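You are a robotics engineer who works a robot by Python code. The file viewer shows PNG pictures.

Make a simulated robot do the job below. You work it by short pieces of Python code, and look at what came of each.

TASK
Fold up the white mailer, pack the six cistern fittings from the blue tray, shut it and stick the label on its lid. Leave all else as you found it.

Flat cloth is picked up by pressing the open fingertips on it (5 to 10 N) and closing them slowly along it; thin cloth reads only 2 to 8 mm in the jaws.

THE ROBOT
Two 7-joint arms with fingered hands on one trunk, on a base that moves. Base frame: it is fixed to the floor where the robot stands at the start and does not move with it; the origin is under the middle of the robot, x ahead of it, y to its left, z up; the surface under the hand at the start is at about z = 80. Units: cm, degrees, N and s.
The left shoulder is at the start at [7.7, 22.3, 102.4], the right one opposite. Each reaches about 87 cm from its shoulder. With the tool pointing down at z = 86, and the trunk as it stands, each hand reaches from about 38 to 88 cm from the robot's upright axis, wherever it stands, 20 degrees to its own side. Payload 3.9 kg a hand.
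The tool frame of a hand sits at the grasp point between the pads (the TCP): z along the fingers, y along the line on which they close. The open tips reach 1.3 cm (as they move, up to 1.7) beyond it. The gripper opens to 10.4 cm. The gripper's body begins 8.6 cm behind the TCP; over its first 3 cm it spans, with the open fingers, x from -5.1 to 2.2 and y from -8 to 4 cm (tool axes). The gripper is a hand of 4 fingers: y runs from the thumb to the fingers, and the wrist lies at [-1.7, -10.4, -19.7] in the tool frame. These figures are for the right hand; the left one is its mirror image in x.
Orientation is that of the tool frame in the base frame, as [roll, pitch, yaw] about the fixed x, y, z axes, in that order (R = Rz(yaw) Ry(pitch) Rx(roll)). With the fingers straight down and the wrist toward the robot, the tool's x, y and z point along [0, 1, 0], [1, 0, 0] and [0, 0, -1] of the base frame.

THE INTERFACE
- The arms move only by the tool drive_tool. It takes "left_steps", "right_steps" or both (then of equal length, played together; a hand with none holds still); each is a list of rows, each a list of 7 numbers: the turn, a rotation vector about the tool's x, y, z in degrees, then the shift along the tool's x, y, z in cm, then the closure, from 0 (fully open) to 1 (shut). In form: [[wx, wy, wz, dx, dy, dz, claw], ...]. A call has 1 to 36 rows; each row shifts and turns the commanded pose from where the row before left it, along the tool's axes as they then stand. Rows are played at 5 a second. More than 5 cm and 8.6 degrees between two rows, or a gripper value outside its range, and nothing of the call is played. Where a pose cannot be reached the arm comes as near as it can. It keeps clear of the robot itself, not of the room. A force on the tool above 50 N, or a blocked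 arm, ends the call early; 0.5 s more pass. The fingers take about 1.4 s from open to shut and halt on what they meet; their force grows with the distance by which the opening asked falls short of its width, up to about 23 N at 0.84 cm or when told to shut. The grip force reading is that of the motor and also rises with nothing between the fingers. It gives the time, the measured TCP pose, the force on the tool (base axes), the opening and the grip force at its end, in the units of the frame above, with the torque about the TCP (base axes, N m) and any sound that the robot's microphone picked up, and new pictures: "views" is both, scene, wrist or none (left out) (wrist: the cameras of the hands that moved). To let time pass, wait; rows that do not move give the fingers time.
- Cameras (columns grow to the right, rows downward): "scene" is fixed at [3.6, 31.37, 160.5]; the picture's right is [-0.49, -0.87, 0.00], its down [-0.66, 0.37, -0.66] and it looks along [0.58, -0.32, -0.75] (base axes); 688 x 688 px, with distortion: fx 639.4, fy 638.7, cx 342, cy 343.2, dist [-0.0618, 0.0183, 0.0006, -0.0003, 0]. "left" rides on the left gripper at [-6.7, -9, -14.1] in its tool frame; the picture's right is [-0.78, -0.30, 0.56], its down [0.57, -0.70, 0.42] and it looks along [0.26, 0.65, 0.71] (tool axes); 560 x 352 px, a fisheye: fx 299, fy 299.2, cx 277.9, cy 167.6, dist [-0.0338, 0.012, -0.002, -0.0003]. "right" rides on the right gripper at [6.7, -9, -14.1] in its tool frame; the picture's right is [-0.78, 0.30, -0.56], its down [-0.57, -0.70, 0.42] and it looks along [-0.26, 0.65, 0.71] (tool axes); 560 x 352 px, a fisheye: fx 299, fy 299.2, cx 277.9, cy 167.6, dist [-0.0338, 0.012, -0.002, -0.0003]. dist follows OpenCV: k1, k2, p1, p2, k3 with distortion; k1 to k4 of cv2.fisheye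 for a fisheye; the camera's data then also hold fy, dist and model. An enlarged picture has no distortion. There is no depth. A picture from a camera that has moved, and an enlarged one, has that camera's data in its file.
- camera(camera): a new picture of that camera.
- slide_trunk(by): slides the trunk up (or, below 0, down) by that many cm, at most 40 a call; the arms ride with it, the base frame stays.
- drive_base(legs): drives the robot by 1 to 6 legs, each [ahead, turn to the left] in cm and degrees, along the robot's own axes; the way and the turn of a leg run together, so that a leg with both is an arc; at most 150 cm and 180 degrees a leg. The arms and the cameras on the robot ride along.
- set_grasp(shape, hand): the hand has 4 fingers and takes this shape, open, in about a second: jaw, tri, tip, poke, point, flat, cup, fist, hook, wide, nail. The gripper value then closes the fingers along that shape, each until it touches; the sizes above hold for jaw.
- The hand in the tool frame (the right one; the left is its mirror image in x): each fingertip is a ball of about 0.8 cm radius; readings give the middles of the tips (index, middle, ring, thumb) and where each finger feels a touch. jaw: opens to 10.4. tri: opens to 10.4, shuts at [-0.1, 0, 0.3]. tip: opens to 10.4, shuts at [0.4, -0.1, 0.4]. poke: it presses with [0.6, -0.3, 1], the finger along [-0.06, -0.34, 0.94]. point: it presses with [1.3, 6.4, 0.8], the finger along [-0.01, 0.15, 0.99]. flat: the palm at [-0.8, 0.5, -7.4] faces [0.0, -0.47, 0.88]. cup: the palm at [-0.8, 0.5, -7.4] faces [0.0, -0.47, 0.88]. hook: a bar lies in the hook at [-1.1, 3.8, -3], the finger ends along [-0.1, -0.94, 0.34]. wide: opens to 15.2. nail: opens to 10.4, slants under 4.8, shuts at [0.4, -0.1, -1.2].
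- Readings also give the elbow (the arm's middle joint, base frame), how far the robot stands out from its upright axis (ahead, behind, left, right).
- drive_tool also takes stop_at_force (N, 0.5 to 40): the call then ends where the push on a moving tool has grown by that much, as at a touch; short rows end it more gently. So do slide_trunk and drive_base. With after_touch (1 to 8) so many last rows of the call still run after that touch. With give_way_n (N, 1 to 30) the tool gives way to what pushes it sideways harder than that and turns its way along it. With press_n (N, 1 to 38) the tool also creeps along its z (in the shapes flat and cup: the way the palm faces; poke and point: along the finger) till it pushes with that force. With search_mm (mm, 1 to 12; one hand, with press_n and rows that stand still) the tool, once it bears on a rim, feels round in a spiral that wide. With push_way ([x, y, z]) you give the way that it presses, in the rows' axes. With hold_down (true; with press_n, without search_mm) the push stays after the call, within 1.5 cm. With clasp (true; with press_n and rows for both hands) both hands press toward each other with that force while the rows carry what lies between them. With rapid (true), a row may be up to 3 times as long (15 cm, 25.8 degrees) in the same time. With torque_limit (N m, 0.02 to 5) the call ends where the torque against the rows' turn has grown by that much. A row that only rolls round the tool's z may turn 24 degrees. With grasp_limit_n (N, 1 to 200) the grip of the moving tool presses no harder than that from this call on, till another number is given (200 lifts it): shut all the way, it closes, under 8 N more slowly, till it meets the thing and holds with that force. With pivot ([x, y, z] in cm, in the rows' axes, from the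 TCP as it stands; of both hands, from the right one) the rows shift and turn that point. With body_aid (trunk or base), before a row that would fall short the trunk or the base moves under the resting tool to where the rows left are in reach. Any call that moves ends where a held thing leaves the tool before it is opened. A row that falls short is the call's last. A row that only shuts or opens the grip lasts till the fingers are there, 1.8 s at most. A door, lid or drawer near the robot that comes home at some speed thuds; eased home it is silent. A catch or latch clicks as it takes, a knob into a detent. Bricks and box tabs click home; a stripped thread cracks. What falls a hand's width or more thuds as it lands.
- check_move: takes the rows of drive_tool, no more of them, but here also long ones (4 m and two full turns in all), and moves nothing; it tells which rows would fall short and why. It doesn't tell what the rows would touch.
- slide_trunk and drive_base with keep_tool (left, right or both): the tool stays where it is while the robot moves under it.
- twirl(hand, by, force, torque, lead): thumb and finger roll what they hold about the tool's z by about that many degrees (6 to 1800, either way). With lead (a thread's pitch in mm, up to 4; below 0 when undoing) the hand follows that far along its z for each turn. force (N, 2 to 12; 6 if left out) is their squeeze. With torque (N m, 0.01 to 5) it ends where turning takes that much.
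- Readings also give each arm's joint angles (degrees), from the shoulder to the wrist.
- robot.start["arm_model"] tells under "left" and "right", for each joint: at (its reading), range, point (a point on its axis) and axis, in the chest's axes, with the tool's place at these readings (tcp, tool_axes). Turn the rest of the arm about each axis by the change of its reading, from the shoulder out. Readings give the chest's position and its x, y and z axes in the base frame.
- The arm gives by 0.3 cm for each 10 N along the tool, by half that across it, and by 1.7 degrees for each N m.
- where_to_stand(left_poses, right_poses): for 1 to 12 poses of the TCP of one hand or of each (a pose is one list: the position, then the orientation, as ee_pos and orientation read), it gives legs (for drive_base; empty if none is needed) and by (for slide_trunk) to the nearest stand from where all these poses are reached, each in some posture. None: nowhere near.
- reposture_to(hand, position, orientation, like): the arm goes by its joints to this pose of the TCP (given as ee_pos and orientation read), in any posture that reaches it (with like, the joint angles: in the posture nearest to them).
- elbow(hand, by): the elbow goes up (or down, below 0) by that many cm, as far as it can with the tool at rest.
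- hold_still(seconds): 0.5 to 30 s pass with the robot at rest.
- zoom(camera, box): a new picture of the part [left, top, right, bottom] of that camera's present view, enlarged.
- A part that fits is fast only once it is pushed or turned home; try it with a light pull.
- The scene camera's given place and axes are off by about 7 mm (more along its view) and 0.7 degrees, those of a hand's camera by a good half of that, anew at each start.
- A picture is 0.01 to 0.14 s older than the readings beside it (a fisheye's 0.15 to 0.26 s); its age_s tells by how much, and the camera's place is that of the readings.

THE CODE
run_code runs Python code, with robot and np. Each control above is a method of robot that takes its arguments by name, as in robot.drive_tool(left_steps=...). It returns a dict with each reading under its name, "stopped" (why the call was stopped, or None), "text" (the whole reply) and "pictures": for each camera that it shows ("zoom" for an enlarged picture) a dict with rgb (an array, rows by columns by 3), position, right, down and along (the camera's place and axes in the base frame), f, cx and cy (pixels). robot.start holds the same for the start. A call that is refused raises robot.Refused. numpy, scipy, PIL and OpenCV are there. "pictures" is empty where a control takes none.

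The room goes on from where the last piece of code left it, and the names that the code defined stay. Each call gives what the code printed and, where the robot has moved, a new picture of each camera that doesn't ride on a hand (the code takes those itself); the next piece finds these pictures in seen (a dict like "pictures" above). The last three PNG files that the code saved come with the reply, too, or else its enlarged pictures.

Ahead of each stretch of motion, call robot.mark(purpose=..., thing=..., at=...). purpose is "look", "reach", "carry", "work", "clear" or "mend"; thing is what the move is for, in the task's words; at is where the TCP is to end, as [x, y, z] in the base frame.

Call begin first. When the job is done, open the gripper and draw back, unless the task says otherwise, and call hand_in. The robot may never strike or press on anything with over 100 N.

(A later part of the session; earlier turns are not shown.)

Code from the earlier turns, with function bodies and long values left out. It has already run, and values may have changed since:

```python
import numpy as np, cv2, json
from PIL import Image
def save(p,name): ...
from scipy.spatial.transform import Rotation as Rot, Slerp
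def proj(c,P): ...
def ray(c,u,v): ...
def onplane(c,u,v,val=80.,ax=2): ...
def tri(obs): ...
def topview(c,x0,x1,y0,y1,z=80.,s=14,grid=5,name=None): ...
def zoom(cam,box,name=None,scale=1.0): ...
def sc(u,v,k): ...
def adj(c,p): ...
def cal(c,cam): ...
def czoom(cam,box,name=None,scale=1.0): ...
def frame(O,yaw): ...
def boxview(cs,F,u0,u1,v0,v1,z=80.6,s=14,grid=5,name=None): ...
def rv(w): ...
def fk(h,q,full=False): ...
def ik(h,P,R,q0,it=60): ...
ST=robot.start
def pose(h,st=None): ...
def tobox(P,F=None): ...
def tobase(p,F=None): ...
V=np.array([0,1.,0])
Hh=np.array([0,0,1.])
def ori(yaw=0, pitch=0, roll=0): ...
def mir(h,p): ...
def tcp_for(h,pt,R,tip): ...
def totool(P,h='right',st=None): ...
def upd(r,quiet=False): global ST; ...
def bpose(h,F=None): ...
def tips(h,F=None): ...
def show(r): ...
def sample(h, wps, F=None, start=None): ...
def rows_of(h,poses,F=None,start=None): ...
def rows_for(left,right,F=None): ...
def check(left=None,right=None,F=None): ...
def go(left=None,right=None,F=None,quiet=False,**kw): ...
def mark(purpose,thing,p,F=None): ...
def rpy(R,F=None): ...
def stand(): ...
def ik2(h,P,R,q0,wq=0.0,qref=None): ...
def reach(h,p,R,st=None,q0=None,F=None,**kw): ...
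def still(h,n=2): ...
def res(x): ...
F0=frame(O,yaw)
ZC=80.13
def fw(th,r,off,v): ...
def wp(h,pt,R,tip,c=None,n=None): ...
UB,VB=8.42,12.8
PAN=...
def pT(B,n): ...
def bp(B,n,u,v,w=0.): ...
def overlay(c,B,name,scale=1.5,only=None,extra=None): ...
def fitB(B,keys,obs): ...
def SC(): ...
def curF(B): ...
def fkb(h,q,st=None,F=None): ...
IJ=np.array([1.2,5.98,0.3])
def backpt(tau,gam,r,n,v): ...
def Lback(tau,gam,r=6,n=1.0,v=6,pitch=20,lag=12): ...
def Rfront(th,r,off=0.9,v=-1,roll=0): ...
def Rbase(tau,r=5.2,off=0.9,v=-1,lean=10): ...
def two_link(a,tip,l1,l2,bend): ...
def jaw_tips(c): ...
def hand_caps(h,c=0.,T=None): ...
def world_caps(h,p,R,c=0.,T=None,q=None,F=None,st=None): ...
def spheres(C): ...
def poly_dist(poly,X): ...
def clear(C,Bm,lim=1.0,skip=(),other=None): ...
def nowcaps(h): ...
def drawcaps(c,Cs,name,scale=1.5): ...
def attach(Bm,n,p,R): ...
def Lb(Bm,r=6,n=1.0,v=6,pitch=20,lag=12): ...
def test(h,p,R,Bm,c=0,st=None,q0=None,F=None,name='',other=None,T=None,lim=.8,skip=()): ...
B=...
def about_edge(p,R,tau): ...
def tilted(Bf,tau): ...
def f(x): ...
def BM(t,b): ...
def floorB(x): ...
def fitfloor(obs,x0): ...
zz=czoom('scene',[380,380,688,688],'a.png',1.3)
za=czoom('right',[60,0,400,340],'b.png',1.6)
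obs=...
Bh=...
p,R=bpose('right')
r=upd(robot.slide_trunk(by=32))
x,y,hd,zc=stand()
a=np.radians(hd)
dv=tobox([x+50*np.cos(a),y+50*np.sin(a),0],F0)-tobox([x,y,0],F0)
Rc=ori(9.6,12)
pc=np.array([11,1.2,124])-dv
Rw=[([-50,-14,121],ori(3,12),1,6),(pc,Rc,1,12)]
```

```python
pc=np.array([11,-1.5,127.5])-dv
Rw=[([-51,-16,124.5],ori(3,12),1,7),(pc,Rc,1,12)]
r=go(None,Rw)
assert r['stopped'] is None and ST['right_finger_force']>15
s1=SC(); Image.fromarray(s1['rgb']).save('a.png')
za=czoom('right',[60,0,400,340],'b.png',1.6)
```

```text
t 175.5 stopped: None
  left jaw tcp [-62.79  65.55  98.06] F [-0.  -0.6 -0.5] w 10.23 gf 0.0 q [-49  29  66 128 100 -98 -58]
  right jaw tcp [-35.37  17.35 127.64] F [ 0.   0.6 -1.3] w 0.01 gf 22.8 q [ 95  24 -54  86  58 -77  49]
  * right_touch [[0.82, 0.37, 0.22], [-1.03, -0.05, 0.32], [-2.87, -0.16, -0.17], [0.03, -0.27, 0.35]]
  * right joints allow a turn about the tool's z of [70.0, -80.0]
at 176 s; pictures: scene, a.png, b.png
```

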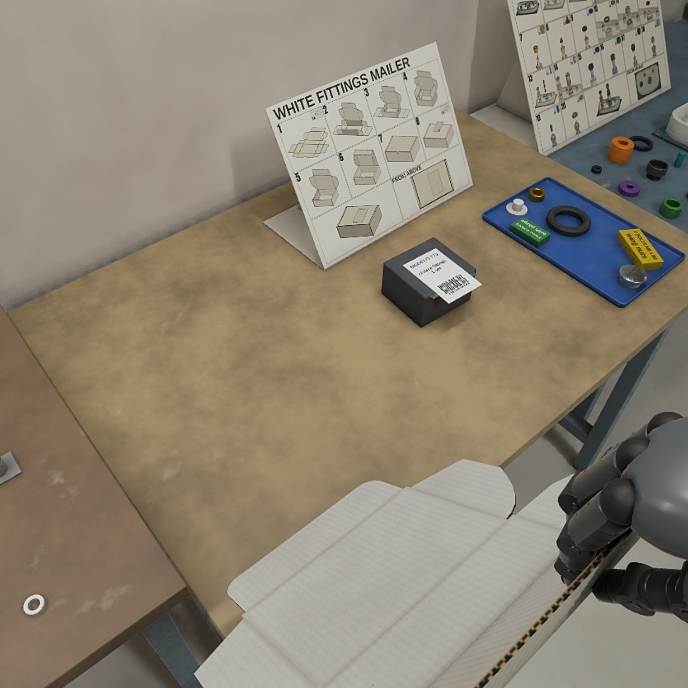

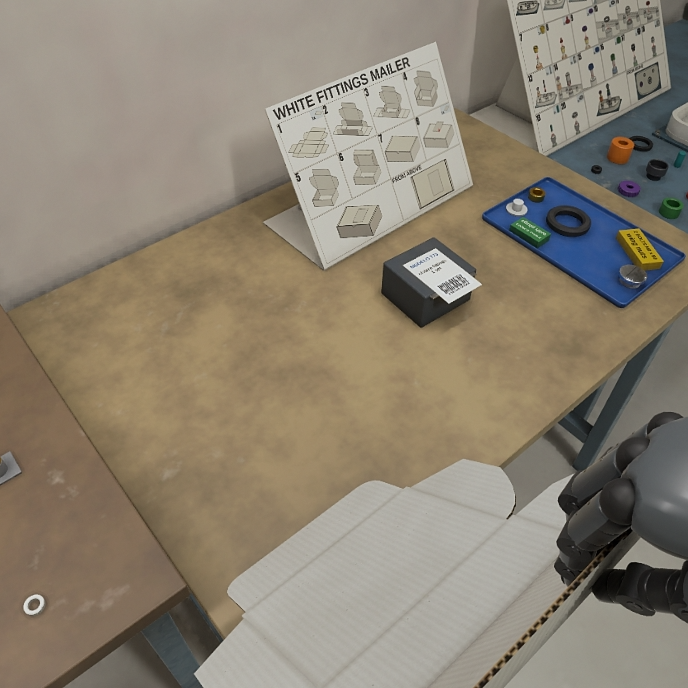

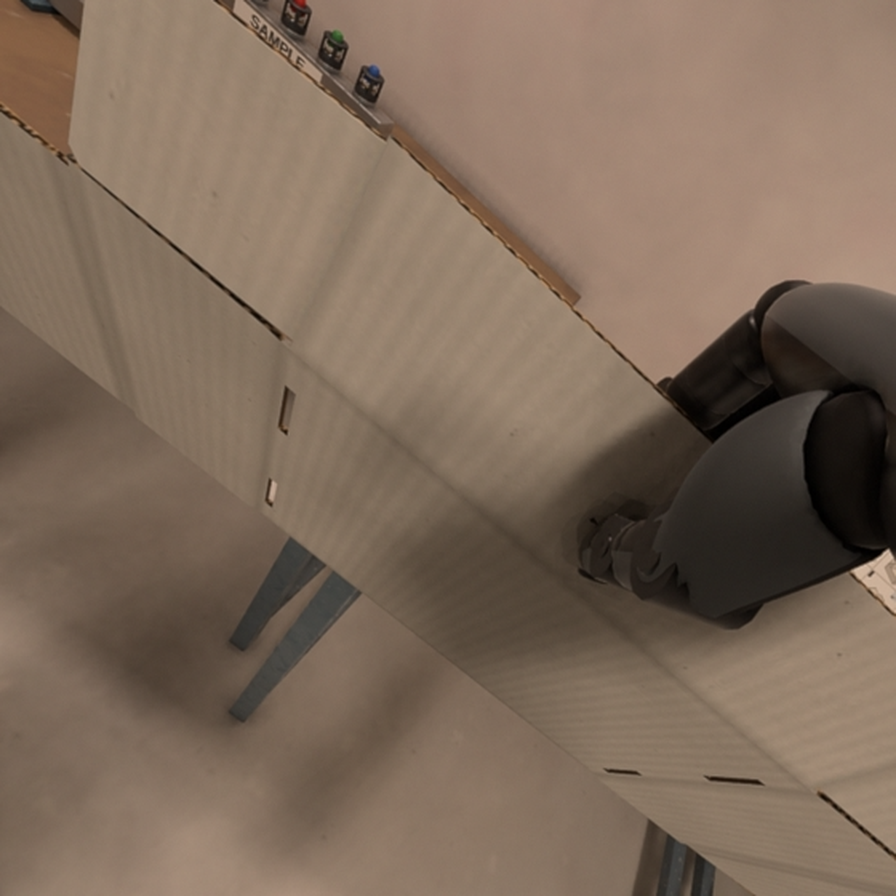

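```python
r=upd(robot.drive_base(legs=[[49,0]]))
print(tobox([*stand()[:2],0],F0),stand())
def carried(Bh0,p0,R0,p,R):
    Rb,t=pT(Bh0,'base'); Q=R@R0.T; t=p+Q@(t-p0); e=Rot.from_matrix(Q@Rb).as_euler('ZXY',degrees=True)
    return {**Bh0,'u':t[0],'v':t[1],'z':t[2]-ZC,'yaw':e[0],'roll':e[1],'pitch':e[2]}
Bc=carried(Bh,np.array([-52.09,-22.28,43.99]),ori(0,12),*bpose('right'))
s1=SC(); overlay(s1,Bc,'a.png')
```

```text
t 178.5 stopped: None
  left jaw tcp [-17.83  47.1   98.12] F [ 0.1 -0.   1.2] w 10.23 gf 0.1 q [-49  29  66 129 100 -98 -58]
  right jaw tcp [  9.35  -1.34 127.73] F [-0.5 -1.3 -0.7] w 0.01 gf 22.8 q [ 96  24 -54  86  59 -77  49]
  * right_touch [[0.84, 0.18, 0.28], [-0.98, -0.17, 0.19], [-2.94, -0.15, -0.16], [-0.1, -0.2, 0.49]]
[-53.21993393   5.60444697   0.        ] (-6.35, -1.34, np.float64(-11.858265221180893), 122.78)
at 179 s; pictures: scene, a.png
```

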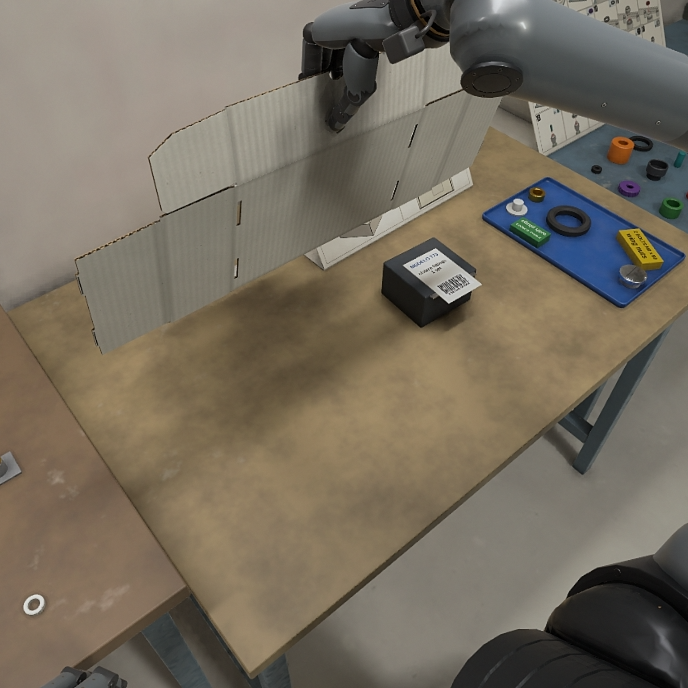

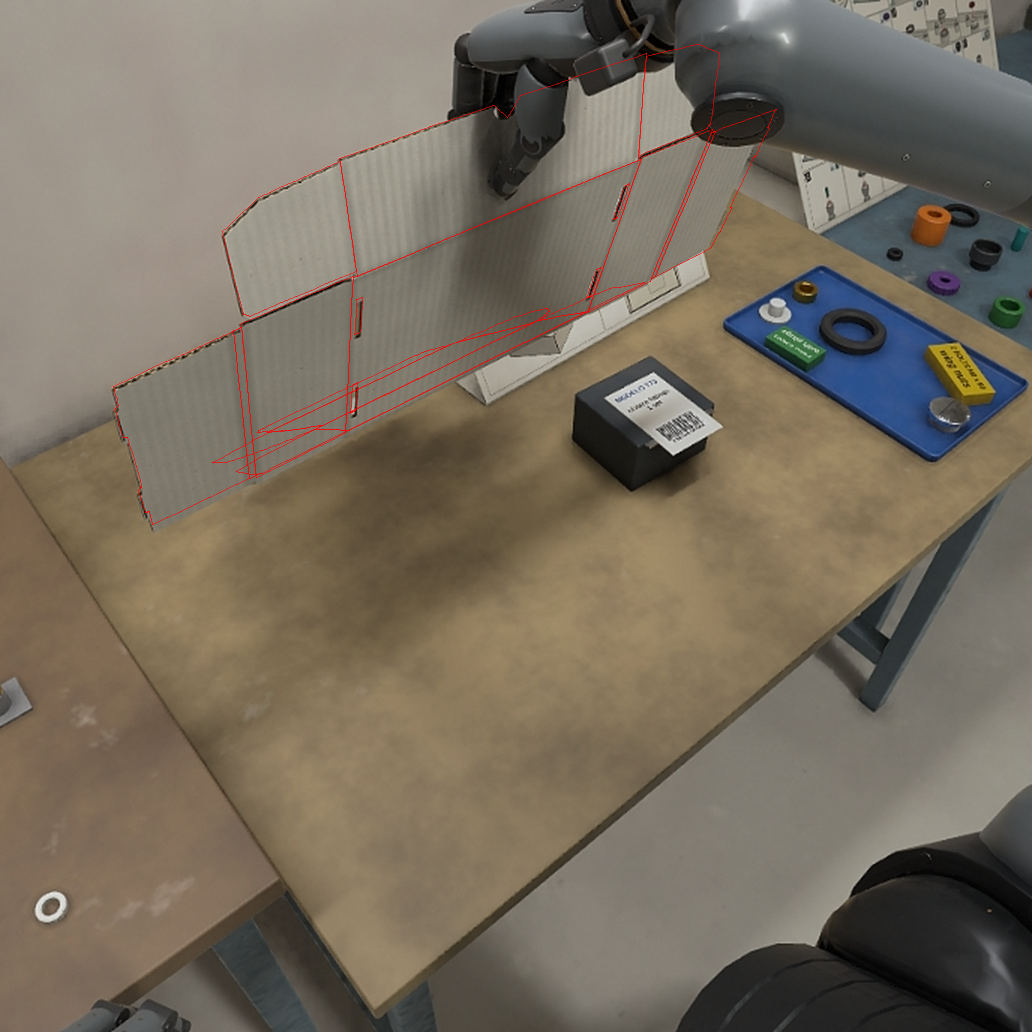

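```python
VB0=0.3
Rw=[([-3,VB0,121],ori(9.6,10),1,6),([-9.5,VB0,110],ori(9.6,4),1,4),([-15,VB0,102],ori(9.6,-3),1,4),([-17.5,VB0,97.3],ori(9.6,-8),1,4)]
Lw=[([-8,46,100],ori(-70,0),0,8),([6,40,100],ori(-80,0),0,10)]
check(Lw,Rw)
mark('mend','white mailer back onto the table',Rw[-1][0])
r=go(Lw,Rw)
def lidB(x): return {**B,'u':x[0],'v':x[1],'yaw':x[2],'pitch':x[3],'back':x[3],'roll':0,'z':UB*np.sin(np.radians(x[3])),'front':x[4]}
Bl=lidB([-12.7,-0.5,0,55,35])
zz=czoom('scene',[150,280,550,680]); overlay(zz,Bl,'a.png')
za=czoom('left',[180,0,520,340]); overlay(za,Bl,'b.png',1.8)
```

```text
left 18 rows; max step 1.88 max turn 1.44
right 18 rows; max step 3.5 max turn 1.85
every row is in reach
left fingertips at the last pose, as now bent (base frame): [[46.5, 37.8, 99.5], [48.8, 38.1, 99.5], [51.1, 38.9, 99.9], [43.4, 49.0, 99.9]]
right fingertips at the last pose, as now bent (base frame): [[30.2, 0.9, 96.9], [30.5, -0.9, 96.8], [31.1, -2.7, 97.2], [29.0, -0.3, 97.1]]
t 182.6 stopped: None
  left jaw tcp [ 6.22 39.93 99.95] F [ 0.1  0.1 -0.7] w 10.23 gf 0.1 q [-10  66  30  94 100 -94 -62]
  right jaw tcp [-17.31   0.27  97.29] F [ 0.2 -0.4 -0.7] w 0.01 gf 23.3 q [ 64  35 -79 136  38 -88  79]
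  * right_touch [[0.89, 0.03, 0.22], [-1.12, -0.17, 0.41], [-2.91, -0.32, -0.03], [0.0, -0.29, 0.33]]
  * left joints allow a turn about the tool's z of [120.0, -210.0]
  * right joints allow a turn about the tool's z of [90.0, -250.0]
at 183 s; pictures: scene, a.png, b.png
```

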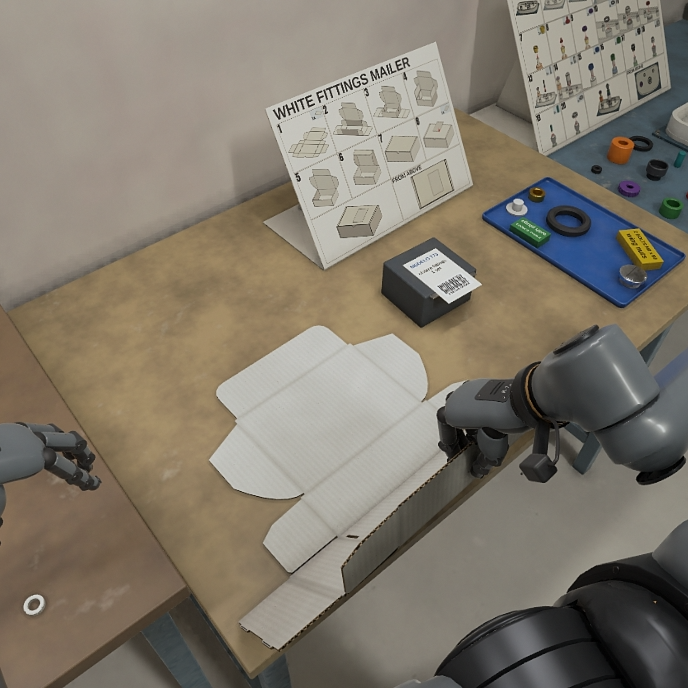

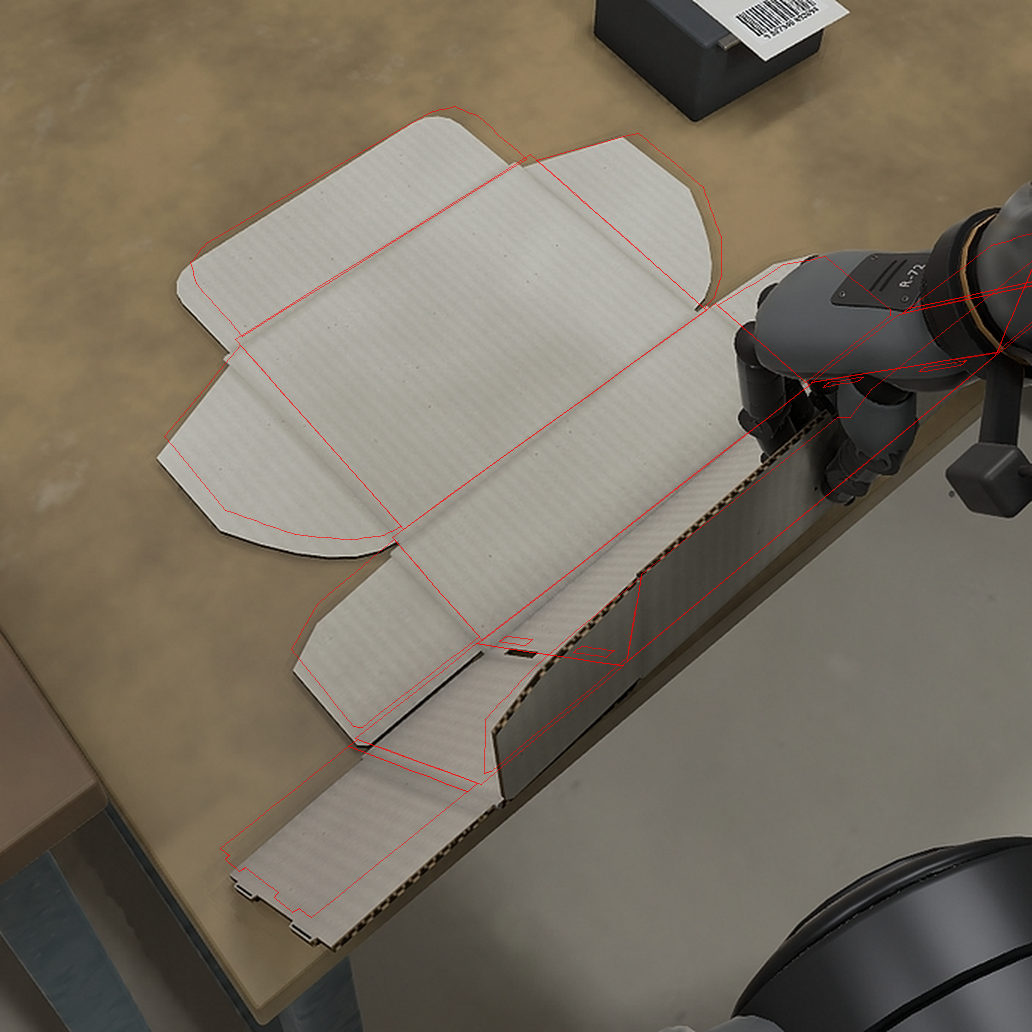

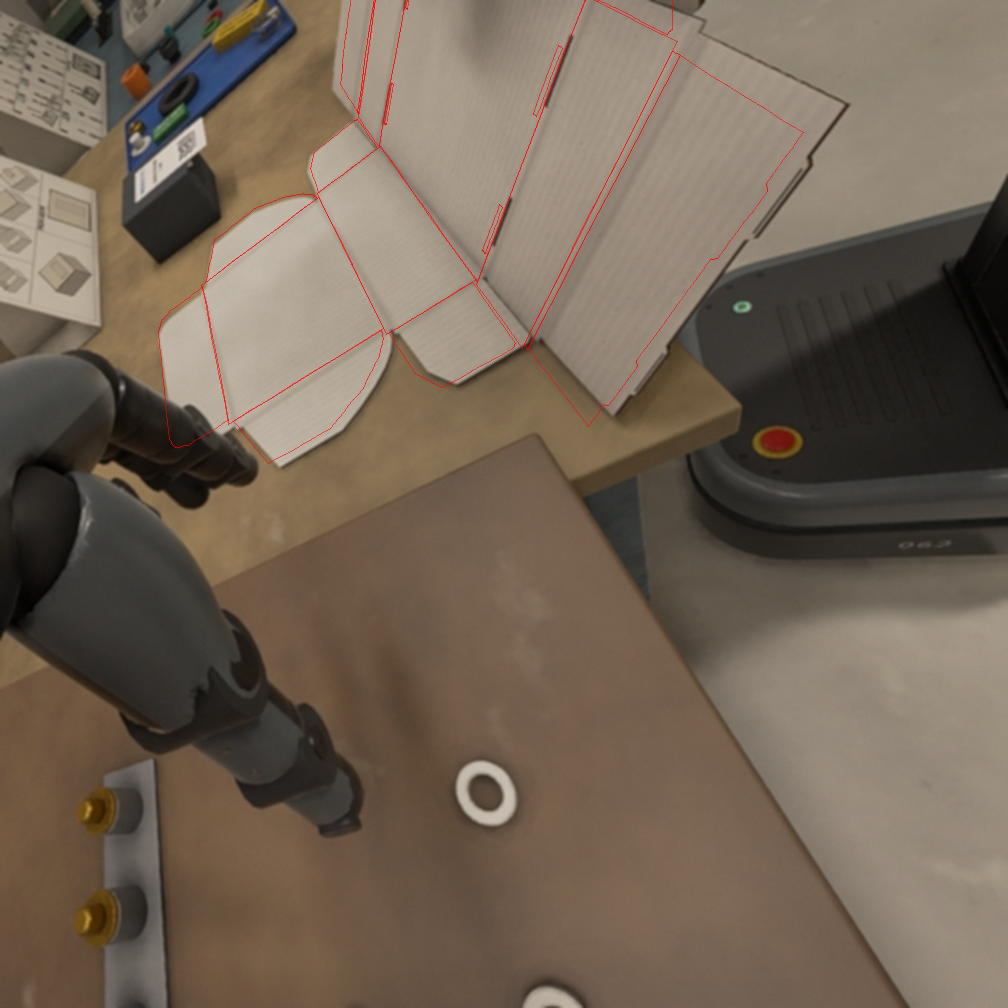

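```python
obs=[(zz,1.5,'dustL',29.6,18.6,157,459),(zz,1.5,'dustR',29.6,-18.6,624,137),(zz,1.5,'lid',32.7,11.72,224,357),(zz,1.5,'ebL',14.4,20.45,292,668),(zz,1.5,'inL',7.88,28.93,229,878),(zz,1.5,'inL',-7.88,28.93,334,949),(zz,1.5,'front',-16.28,12.5,640,574),
(za,1.8,'inL',-7.88,28.93,848,103),(za,1.8,'inL',7.88,28.93,613,412),(za,1.8,'dustL',29.6,18.6,281,465),(za,1.8,'base',-6.22,12.2,571,36),(za,1.8,'base',6.22,12.2,495,245)]
Bl=fitB(Bl,['u','v','z','yaw','pitch','roll','back','front','lid'],obs)
for n,u,v in (('base',UB,12),('base',UB,-12),('lid',16.2,0),('tuck',40,0)): print(n,u,v,np.round(bp(Bl,n,u,v),2))
p,R=bpose('right'); Rn,t=pT(Bl,'front'); print('pinch in wall',Rn.T@(p-t))
```

```text
{'u': -13.02, 'v': -0.33, 'z': 6.99, 'yaw': 2.15, 'pitch': 54.89, 'roll': 0.04, 'back': 58.18, 'front': 41.34, 'lid': -4.95} res [0.9 1.2 0.5 1.5 1.3 1.6 0.3 1.1 3.1 1.2 2.  1. ]
base 8.42 12 [-8.63 11.85 80.24]
base 8.42 -12 [ -7.73 -12.13  80.22]
lid 16.2 0 [-0.42  0.15 80.68]
tuck 40 0 [23.35  1.04 79.99]
pinch in wall [-11.74679254   0.7591375    0.21955544]
at 183 s; pictures: none, as the robot has not moved
```

```python
K0=bp(Bl,'base',UB,0); K0[2]=ZC; Qy=rv(Hh*np.radians(Bl['yaw']))
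def flipB(th,psi):
    c=K0+Qy@[-UB*np.cos(np.radians(th)),0,UB*np.sin(np.radians(th))]
    return {**Bl,'u':c[0],'v':c[1],'z':c[2]-ZC,'pitch':th,'roll':0,'back':th,'lid':0,'front':psi-th}
def flipW(th,pitch,play):
    b=flipB(th,90-pitch+play); return bp(b,'front',-11.75,0.76,0.15),rv(-V*np.radians(pitch))@ori(9.6,0),b
print(bpose('right')[0],flipW(54.9,-8,-1.8)[0], np.degrees(Rot.from_matrix(bpose('right')[1]@flipW(54.9,-8,-1.8)[1].T).as_rotvec()))
RLh=ori(-88,-1.5); pLh=tcp_for('left',[18.3,8.5,81.1],RLh,IJ)
qL,CL=test('left',pLh,RLh,flipB(150,127),skip=('table','tuck','lid'),lim=2)
q=None
for th,pit,play in ((70,-9,8),(90,-12,15),(120,-17,15),(150,-22,15)):
    p,R,b=flipW(th,pit,play); q,C=test('right',p,R,b,c=1,q0=q,other=CL,skip=('front',),lim=2,name=str(th))
b=flipB(150,127); print(bp(b,'inR',-7.9,-28.9),bp(b,'sideR',-8.55,-20.7),bp(b,'efR',-14.5,-20.45),bp(b,'inL',-7.9,29.2))
```

```text
[-17.30993624   0.26533972  97.29      ] [-17.37817097   0.27604598  97.20196405] [-1.11551771 -0.1802771   0.4197865 ]
l  [19.3 14.5 81.6] [ 38  40 -17  54  79 -76 -71]  | 
r 70 [-12.8   0.4  99.1] [ 74  36 -79 129  50 -80  79]  | 
r 90 [-6.6  0.7 99.9] [ 83  32 -80 114  61 -72  72]  | thT/base:2.0
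r 120 [ 2.1  1.  97.5] [ 86  19 -81  87  72 -68  57]  | thT/base:2.0
r 150 [ 8.5  1.2 91.1] [ 86  -2 -82  46  82 -64  35]  | thT/base:2.0
[  7.02350424 -28.49078045  88.29      ] [  7.27910834 -20.27545687  88.615     ] [ 10.81371808 -19.89289182  93.4057039 ] [ 4.84887813 29.56850822 88.29      ]
at 183 s; pictures: none, as the robot has not moved
```

```python
Lw=[([15,24,93],ori(-86,-1),0,7),(pLh+[0,0,0.35],RLh,0,6)]
for P,R,c in sample('left',Lw)[::2]: print(clear(world_caps('left',P,R),Bl,1.5),end=' / ')
check(Lw,None)
mark('work','pin the white mailer lid',pLh)
r=go(Lw,None,quiet=True)
r=upd(robot.drive_tool(left_steps=still('left',4),press_n=12,hold_down=True)); print(tips('left'))
```

```text
/  /  /  /  /  / idxT/tuck:0.4 midT/tuck:0.4 midT/table:0.5 idxT/table:0.5 ringT/tuck:0.9 ringT/table:0.9 thT/table:1.0 / left 13 rows; max step 3.34 max turn 1.12
every row is in reach
left fingertips at the last pose, as now bent (base frame): [[63.2, 15.0, 81.6], [65.6, 14.9, 81.6], [67.9, 15.4, 82.0], [61.8, 26.5, 82.1]]
t 186.9 stopped: None
  left jaw tcp [19.17 14.41 81.41] F [-1.1  0.2  8.5] w 10.08 gf 0.1 q [ 37  40 -16  54  80 -75 -73]
  right jaw tcp [-17.59   0.25  97.36] F [ 0.2 -0.3 -1.1] w 0.01 gf 23.3 q [ 64  35 -79 136  38 -88  79]
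  * left_mean force [-0.7, 0.91, 6.23]
  * left_still pressing with 12
  * left_touch [None, [0.83, 6.35, 1.23], None, None]
  * right_mean force [0.22, -0.08, -0.77]
  * right_touch [[0.81, 0.12, 0.2], [-1.09, -0.04, 0.42], [-2.9, -0.44, -0.03], [-0.04, -0.33, 0.34]]
  * left joints allow a turn about the tool's z of [10.0, -180.0]
[[18.16823552  8.46383264 81.12344737]
 [20.45117733  8.42056019 81.12549353]
 [22.91603461  8.4541494  81.53003074]
 [18.88253135 20.44502892 81.3482076 ]]
at 187 s; pictures: scene
```

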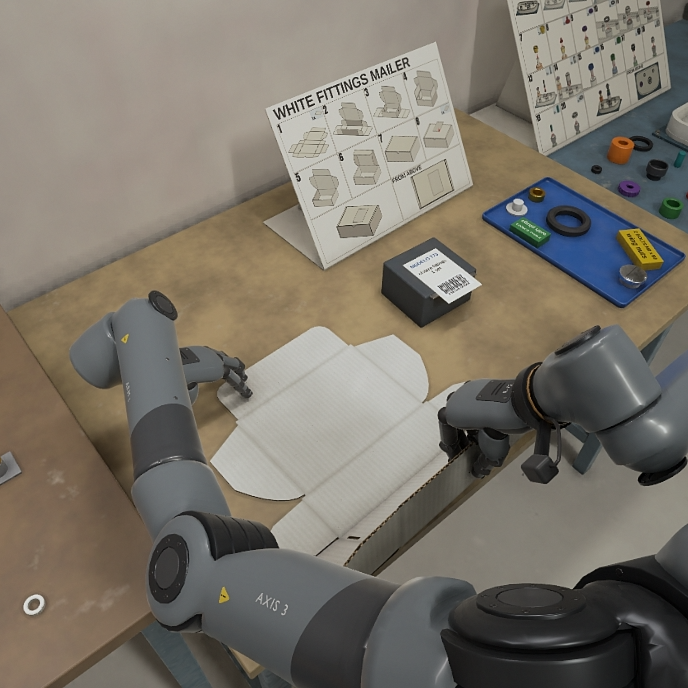

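```python
CL=nowcaps('left'); e=tobox(ST['left_elbow'],F0); print(e); CL.append(('elb',e,e+[0,0,.01],5.5))
bad=False
for th in (60,75,90,105,120):
    s_=clear(CL,flipB(th,105),3,('table','tuck','lid')); print(th,s_); bad|=':-' in s_
Rw=[(*flipW(th,pit,play)[:2],1,n) for th,pit,play in ((56,-8,-1),) for n in (2,)]+[(*flipW(th,pit,play)[:2],1,4) for th,pit,play in ((72,-9,6),(90,-12,13),(108,-15,15),(125,-18,15))]
mark('work','crease the white mailer back fold',flipW(146,-22,15)[0])
assert not bad
r=go(None,Rw,press_n=5)
b=flipB(125,123)
zz=czoom('scene',[150,230,550,630]); overlay(zz,b,'a.png')
za=czoom('left',[220,0,560,340]); overlay(za,b,'b.png',1.8)
print(Rw[-1][0])
```

```text
[-13.65911927  30.50890326 107.25      ]
60 
75 
90 
105 
120 
t 191.0 stopped: None
  left jaw tcp [19.21 14.51 81.39] F [-0.1  1.1 11.6] w 10.12 gf 0.1 q [ 38  40 -16  53  80 -75 -73]
  right jaw tcp [ 3.48  0.95 96.59] F [-0.9  0.7  1.9] w 0.01 gf 23.3 q [ 76  12 -69  78  63 -76  49]
  * left_still pressing with 12
  * left_touch [None, [0.76, 6.27, 1.22], None, None]
  * right_touch [[0.77, 0.17, 0.14], [-1.12, -0.02, 0.18], [-2.91, -0.19, -0.05], [0.09, -0.36, 0.33]]
  * right joints allow a turn about the tool's z of [60.0, -70.0]
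[ 3.380077    1.05355168 96.63559756]
at 191 s; pictures: scene, a.png, b.png
```

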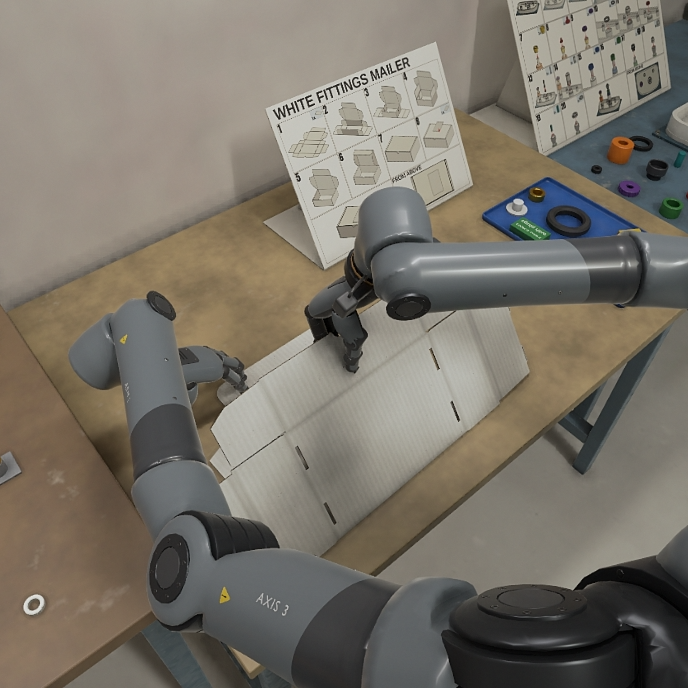

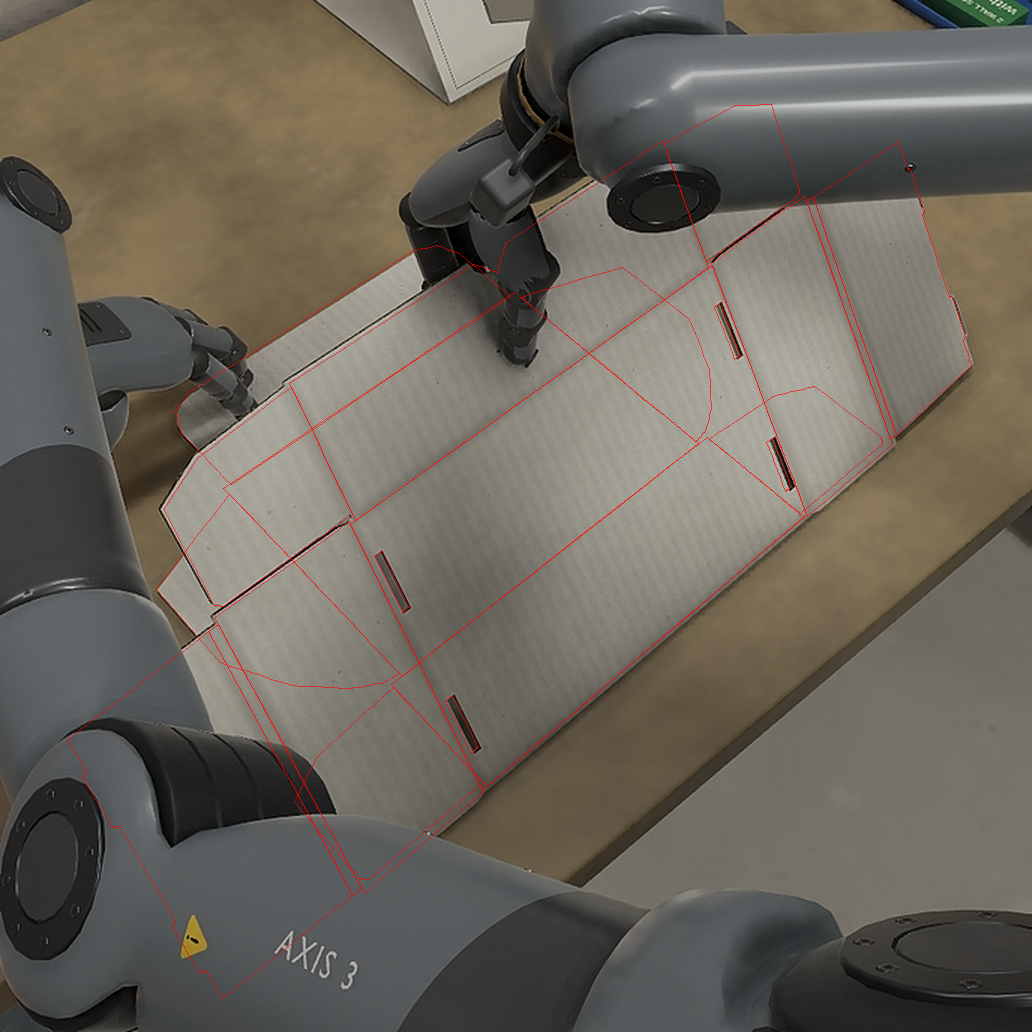

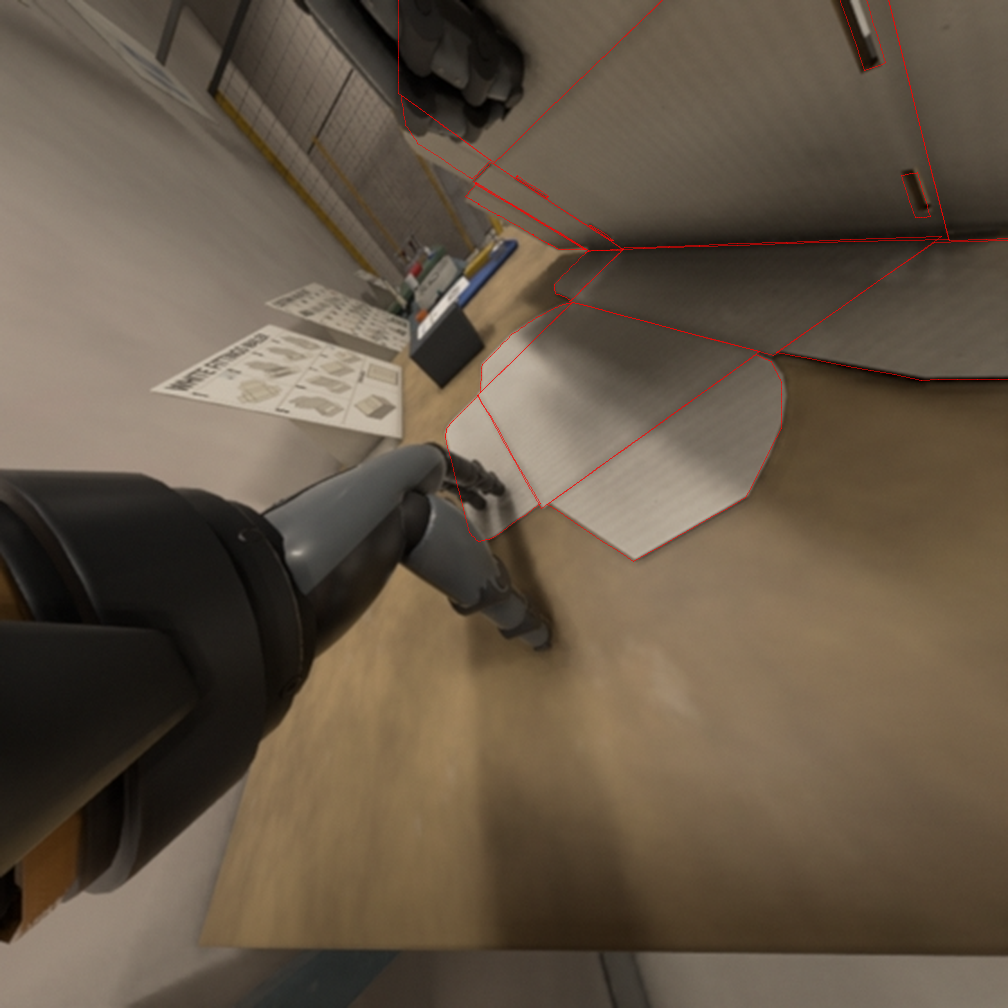

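```python
Rw=[(*flipW(th,pit,play)[:2],1,n) for th,pit,play,n in ((137,-20,15,3),(149,-22,15,4))]+[(None,None,1,3)]
r=go(None,Rw,stop_at_force=15)
b=flipB(149,127)
zz=czoom('scene',[200,230,560,590]); overlay(zz,b,'a.png')
za=czoom('left',[300,40,480,220]); overlay(za,b,'b.png',1.8)
print(Rw[-2][0])
```

```text
t 194.4 stopped: stopped in row 7 (right hand): the force on the tool changed by as much as was asked; the commanded pose now lies on the row's line, as far along as the tool got
  left jaw tcp [19.21 14.49 81.39] F [-1.3  0.6 12.2] w 10.12 gf 0.0 q [ 38  40 -16  53  80 -75 -73]
  right jaw tcp [ 8.26  1.26 92.8 ] F [0.1 0.8 4.6] w 0.01 gf 22.7 q [ 80  -2 -69  49  68 -71  34]
  * left_still pressing with 12
  * left_touch [None, [0.79, 6.34, 1.25], None, None]
  * right_touch [[0.83, 0.16, 0.16], [-1.15, -0.11, 0.18], [-2.94, -0.2, -0.11], [-0.07, -0.28, 0.41]]
  * right joints allow a turn about the tool's z of [30.0, -30.0]
  * stopped in row 7 (right hand) the force on the tool changed by as much as was asked; the commanded pose now lies on the row's line, as far along as the tool got
[ 8.33666236  1.23920191 91.37242518]
at 194 s; pictures: scene, a.png, b.png
```

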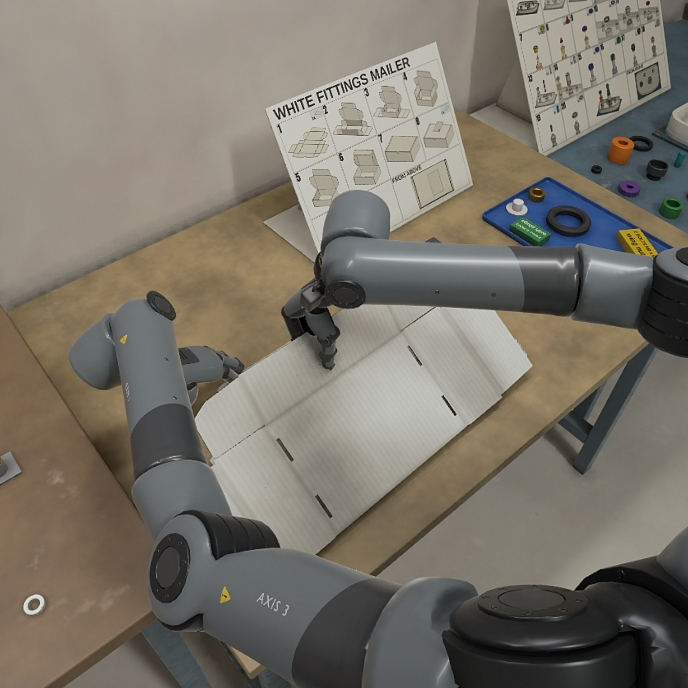

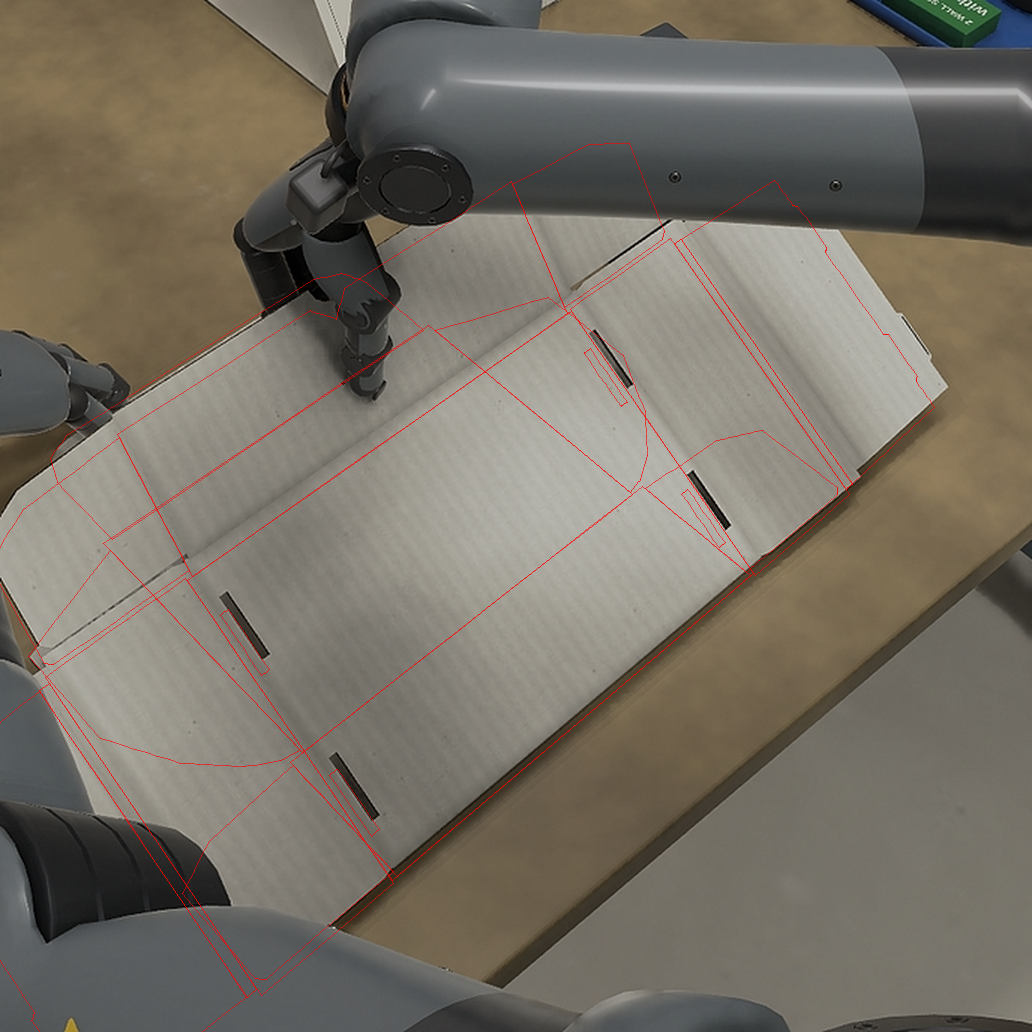

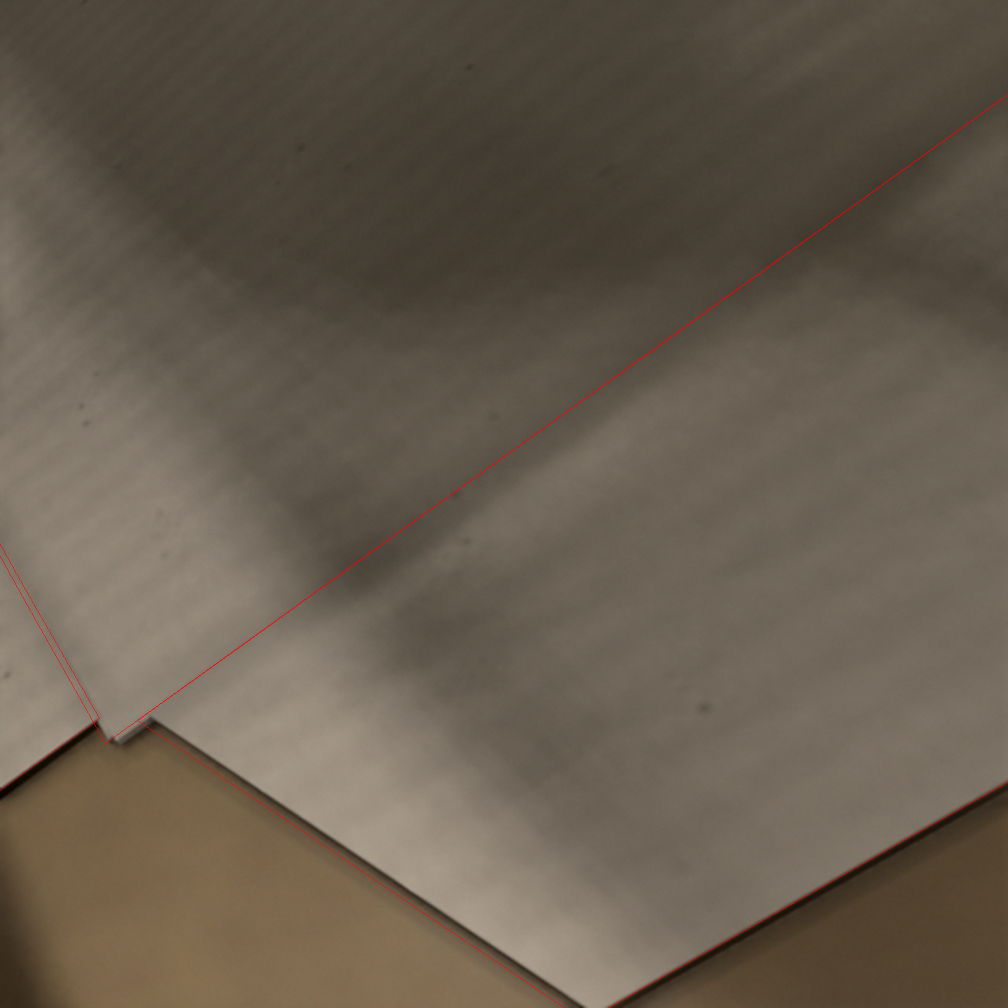

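```python
Rw=[(*flipW(th,pit,play)[:2],1,n) for th,pit,play,n in ((125,-18,15,3),(100,-12,10,4),(76,-5,0,5))]
mark('carry','white mailer',[-17.8,-0.7,83.4])
r=go(None,Rw)
def layW(cu,cz,pitch,play,v=-1.0,yaw=0):
    ps=np.radians(90-pitch+play); Q=rv(Hh*np.radians(yaw))
    return np.array([cu,v,cz])+Q@[-3.33*np.cos(ps),0.76,3.33*np.sin(ps)],rv(Hh*np.radians(yaw-2.15))@rv(-V*np.radians(pitch))@ori(9.6,0)
Lw=[([19,18,86],ori(-88,2),0,3),([8,33,99],ori(-88,2),0,8)]
for P,R,c in sample('left',Lw)[::2]: print(clear(world_caps('left',P,R),flipB(76,95),1.5),end=' / ')
Rw=[(None,None,1,6),(*layW(-15.5,94.8,0,-2,-0.5,1.5),1,3),(*layW(-17.3,89.8,6,-5,-1.0,0.7),1,3),(*layW(-17.1,84.5,11,-8,-1.4,0),1,3),(*layW(-17.0,80.5,15,-10,-1.5,0),1,4)]
check(Lw,Rw)
r=go(Lw,Rw)
B={**B,'u':-8.6,'v':-1.5,'yaw':0,'z':0,'pitch':0,'roll':0,'front':65,'back':74,'lid':0}
zz=czoom('scene',[150,230,600,680]); overlay(zz,B,'a.png')
za=czoom('left',[180,0,520,340]); overlay(za,B,'b.png',1.8)
```

```text
t 197.3 stopped: None
  left jaw tcp [19.36 14.32 81.42] F [-0.9  1.6 12.8] w 10.13 gf 0.1 q [ 38  40 -16  53  80 -75 -73]
  right jaw tcp [-12.06   0.43  99.5 ] F [-0.3 -0.7  0.3] w 0.01 gf 23.4 q [ 65  33 -73 128  40 -85  74]
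  * left_still pressing with 12
  * left_touch [None, [0.78, 6.31, 1.22], None, None]
  * right_touch [[0.81, 0.14, 0.37], [-1.13, -0.16, 0.34], [-2.92, -0.32, -0.12], [-0.16, -0.28, 0.31]]
  * right joints allow a turn about the tool's z of [100.0, -240.0]
midT/tuck:1.2 idxT/tuck:1.3 thT/table:1.4 midT/table:1.4 idxT/table:1.4 /  /  /  /  /  / left 19 rows; max step 3.58 max turn 0.71
right 19 rows; max step 2.09 max turn 2.11
every row is in reach
left fingertips at the last pose, as now bent (base frame): [[49.0, 30.5, 98.6], [51.3, 30.9, 98.5], [53.6, 31.5, 98.8], [47.5, 42.5, 98.7]]
right fingertips at the last pose, as now bent (base frame): [[29.7, -0.4, 83.2], [30.1, -2.1, 83.2], [30.4, -4.0, 83.7], [28.7, -1.5, 82.9]]
t 201.6 stopped: None
  left jaw tcp [ 7.87 32.71 98.89] F [-0.2  0.7  0.1] w 10.13 gf 0.1 q [  1  66  18  94 100 -93 -62]
  right jaw tcp [-18.19  -0.8   83.46] F [0.  0.1 0. ] w 0.01 gf 23.0 q [  48   36 -105  123  -19  -75   95]
  * right_touch [[0.67, 0.01, 0.32], [-1.02, 0.02, 0.62], [-2.99, -0.26, 0.06], [-0.08, -0.44, 0.17]]
  * left joints allow a turn about the tool's z of [120.0, -210.0]
  * right joints allow a turn about the tool's z of [90.0, -170.0]
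at 202 s; pictures: scene, a.png, b.png
```

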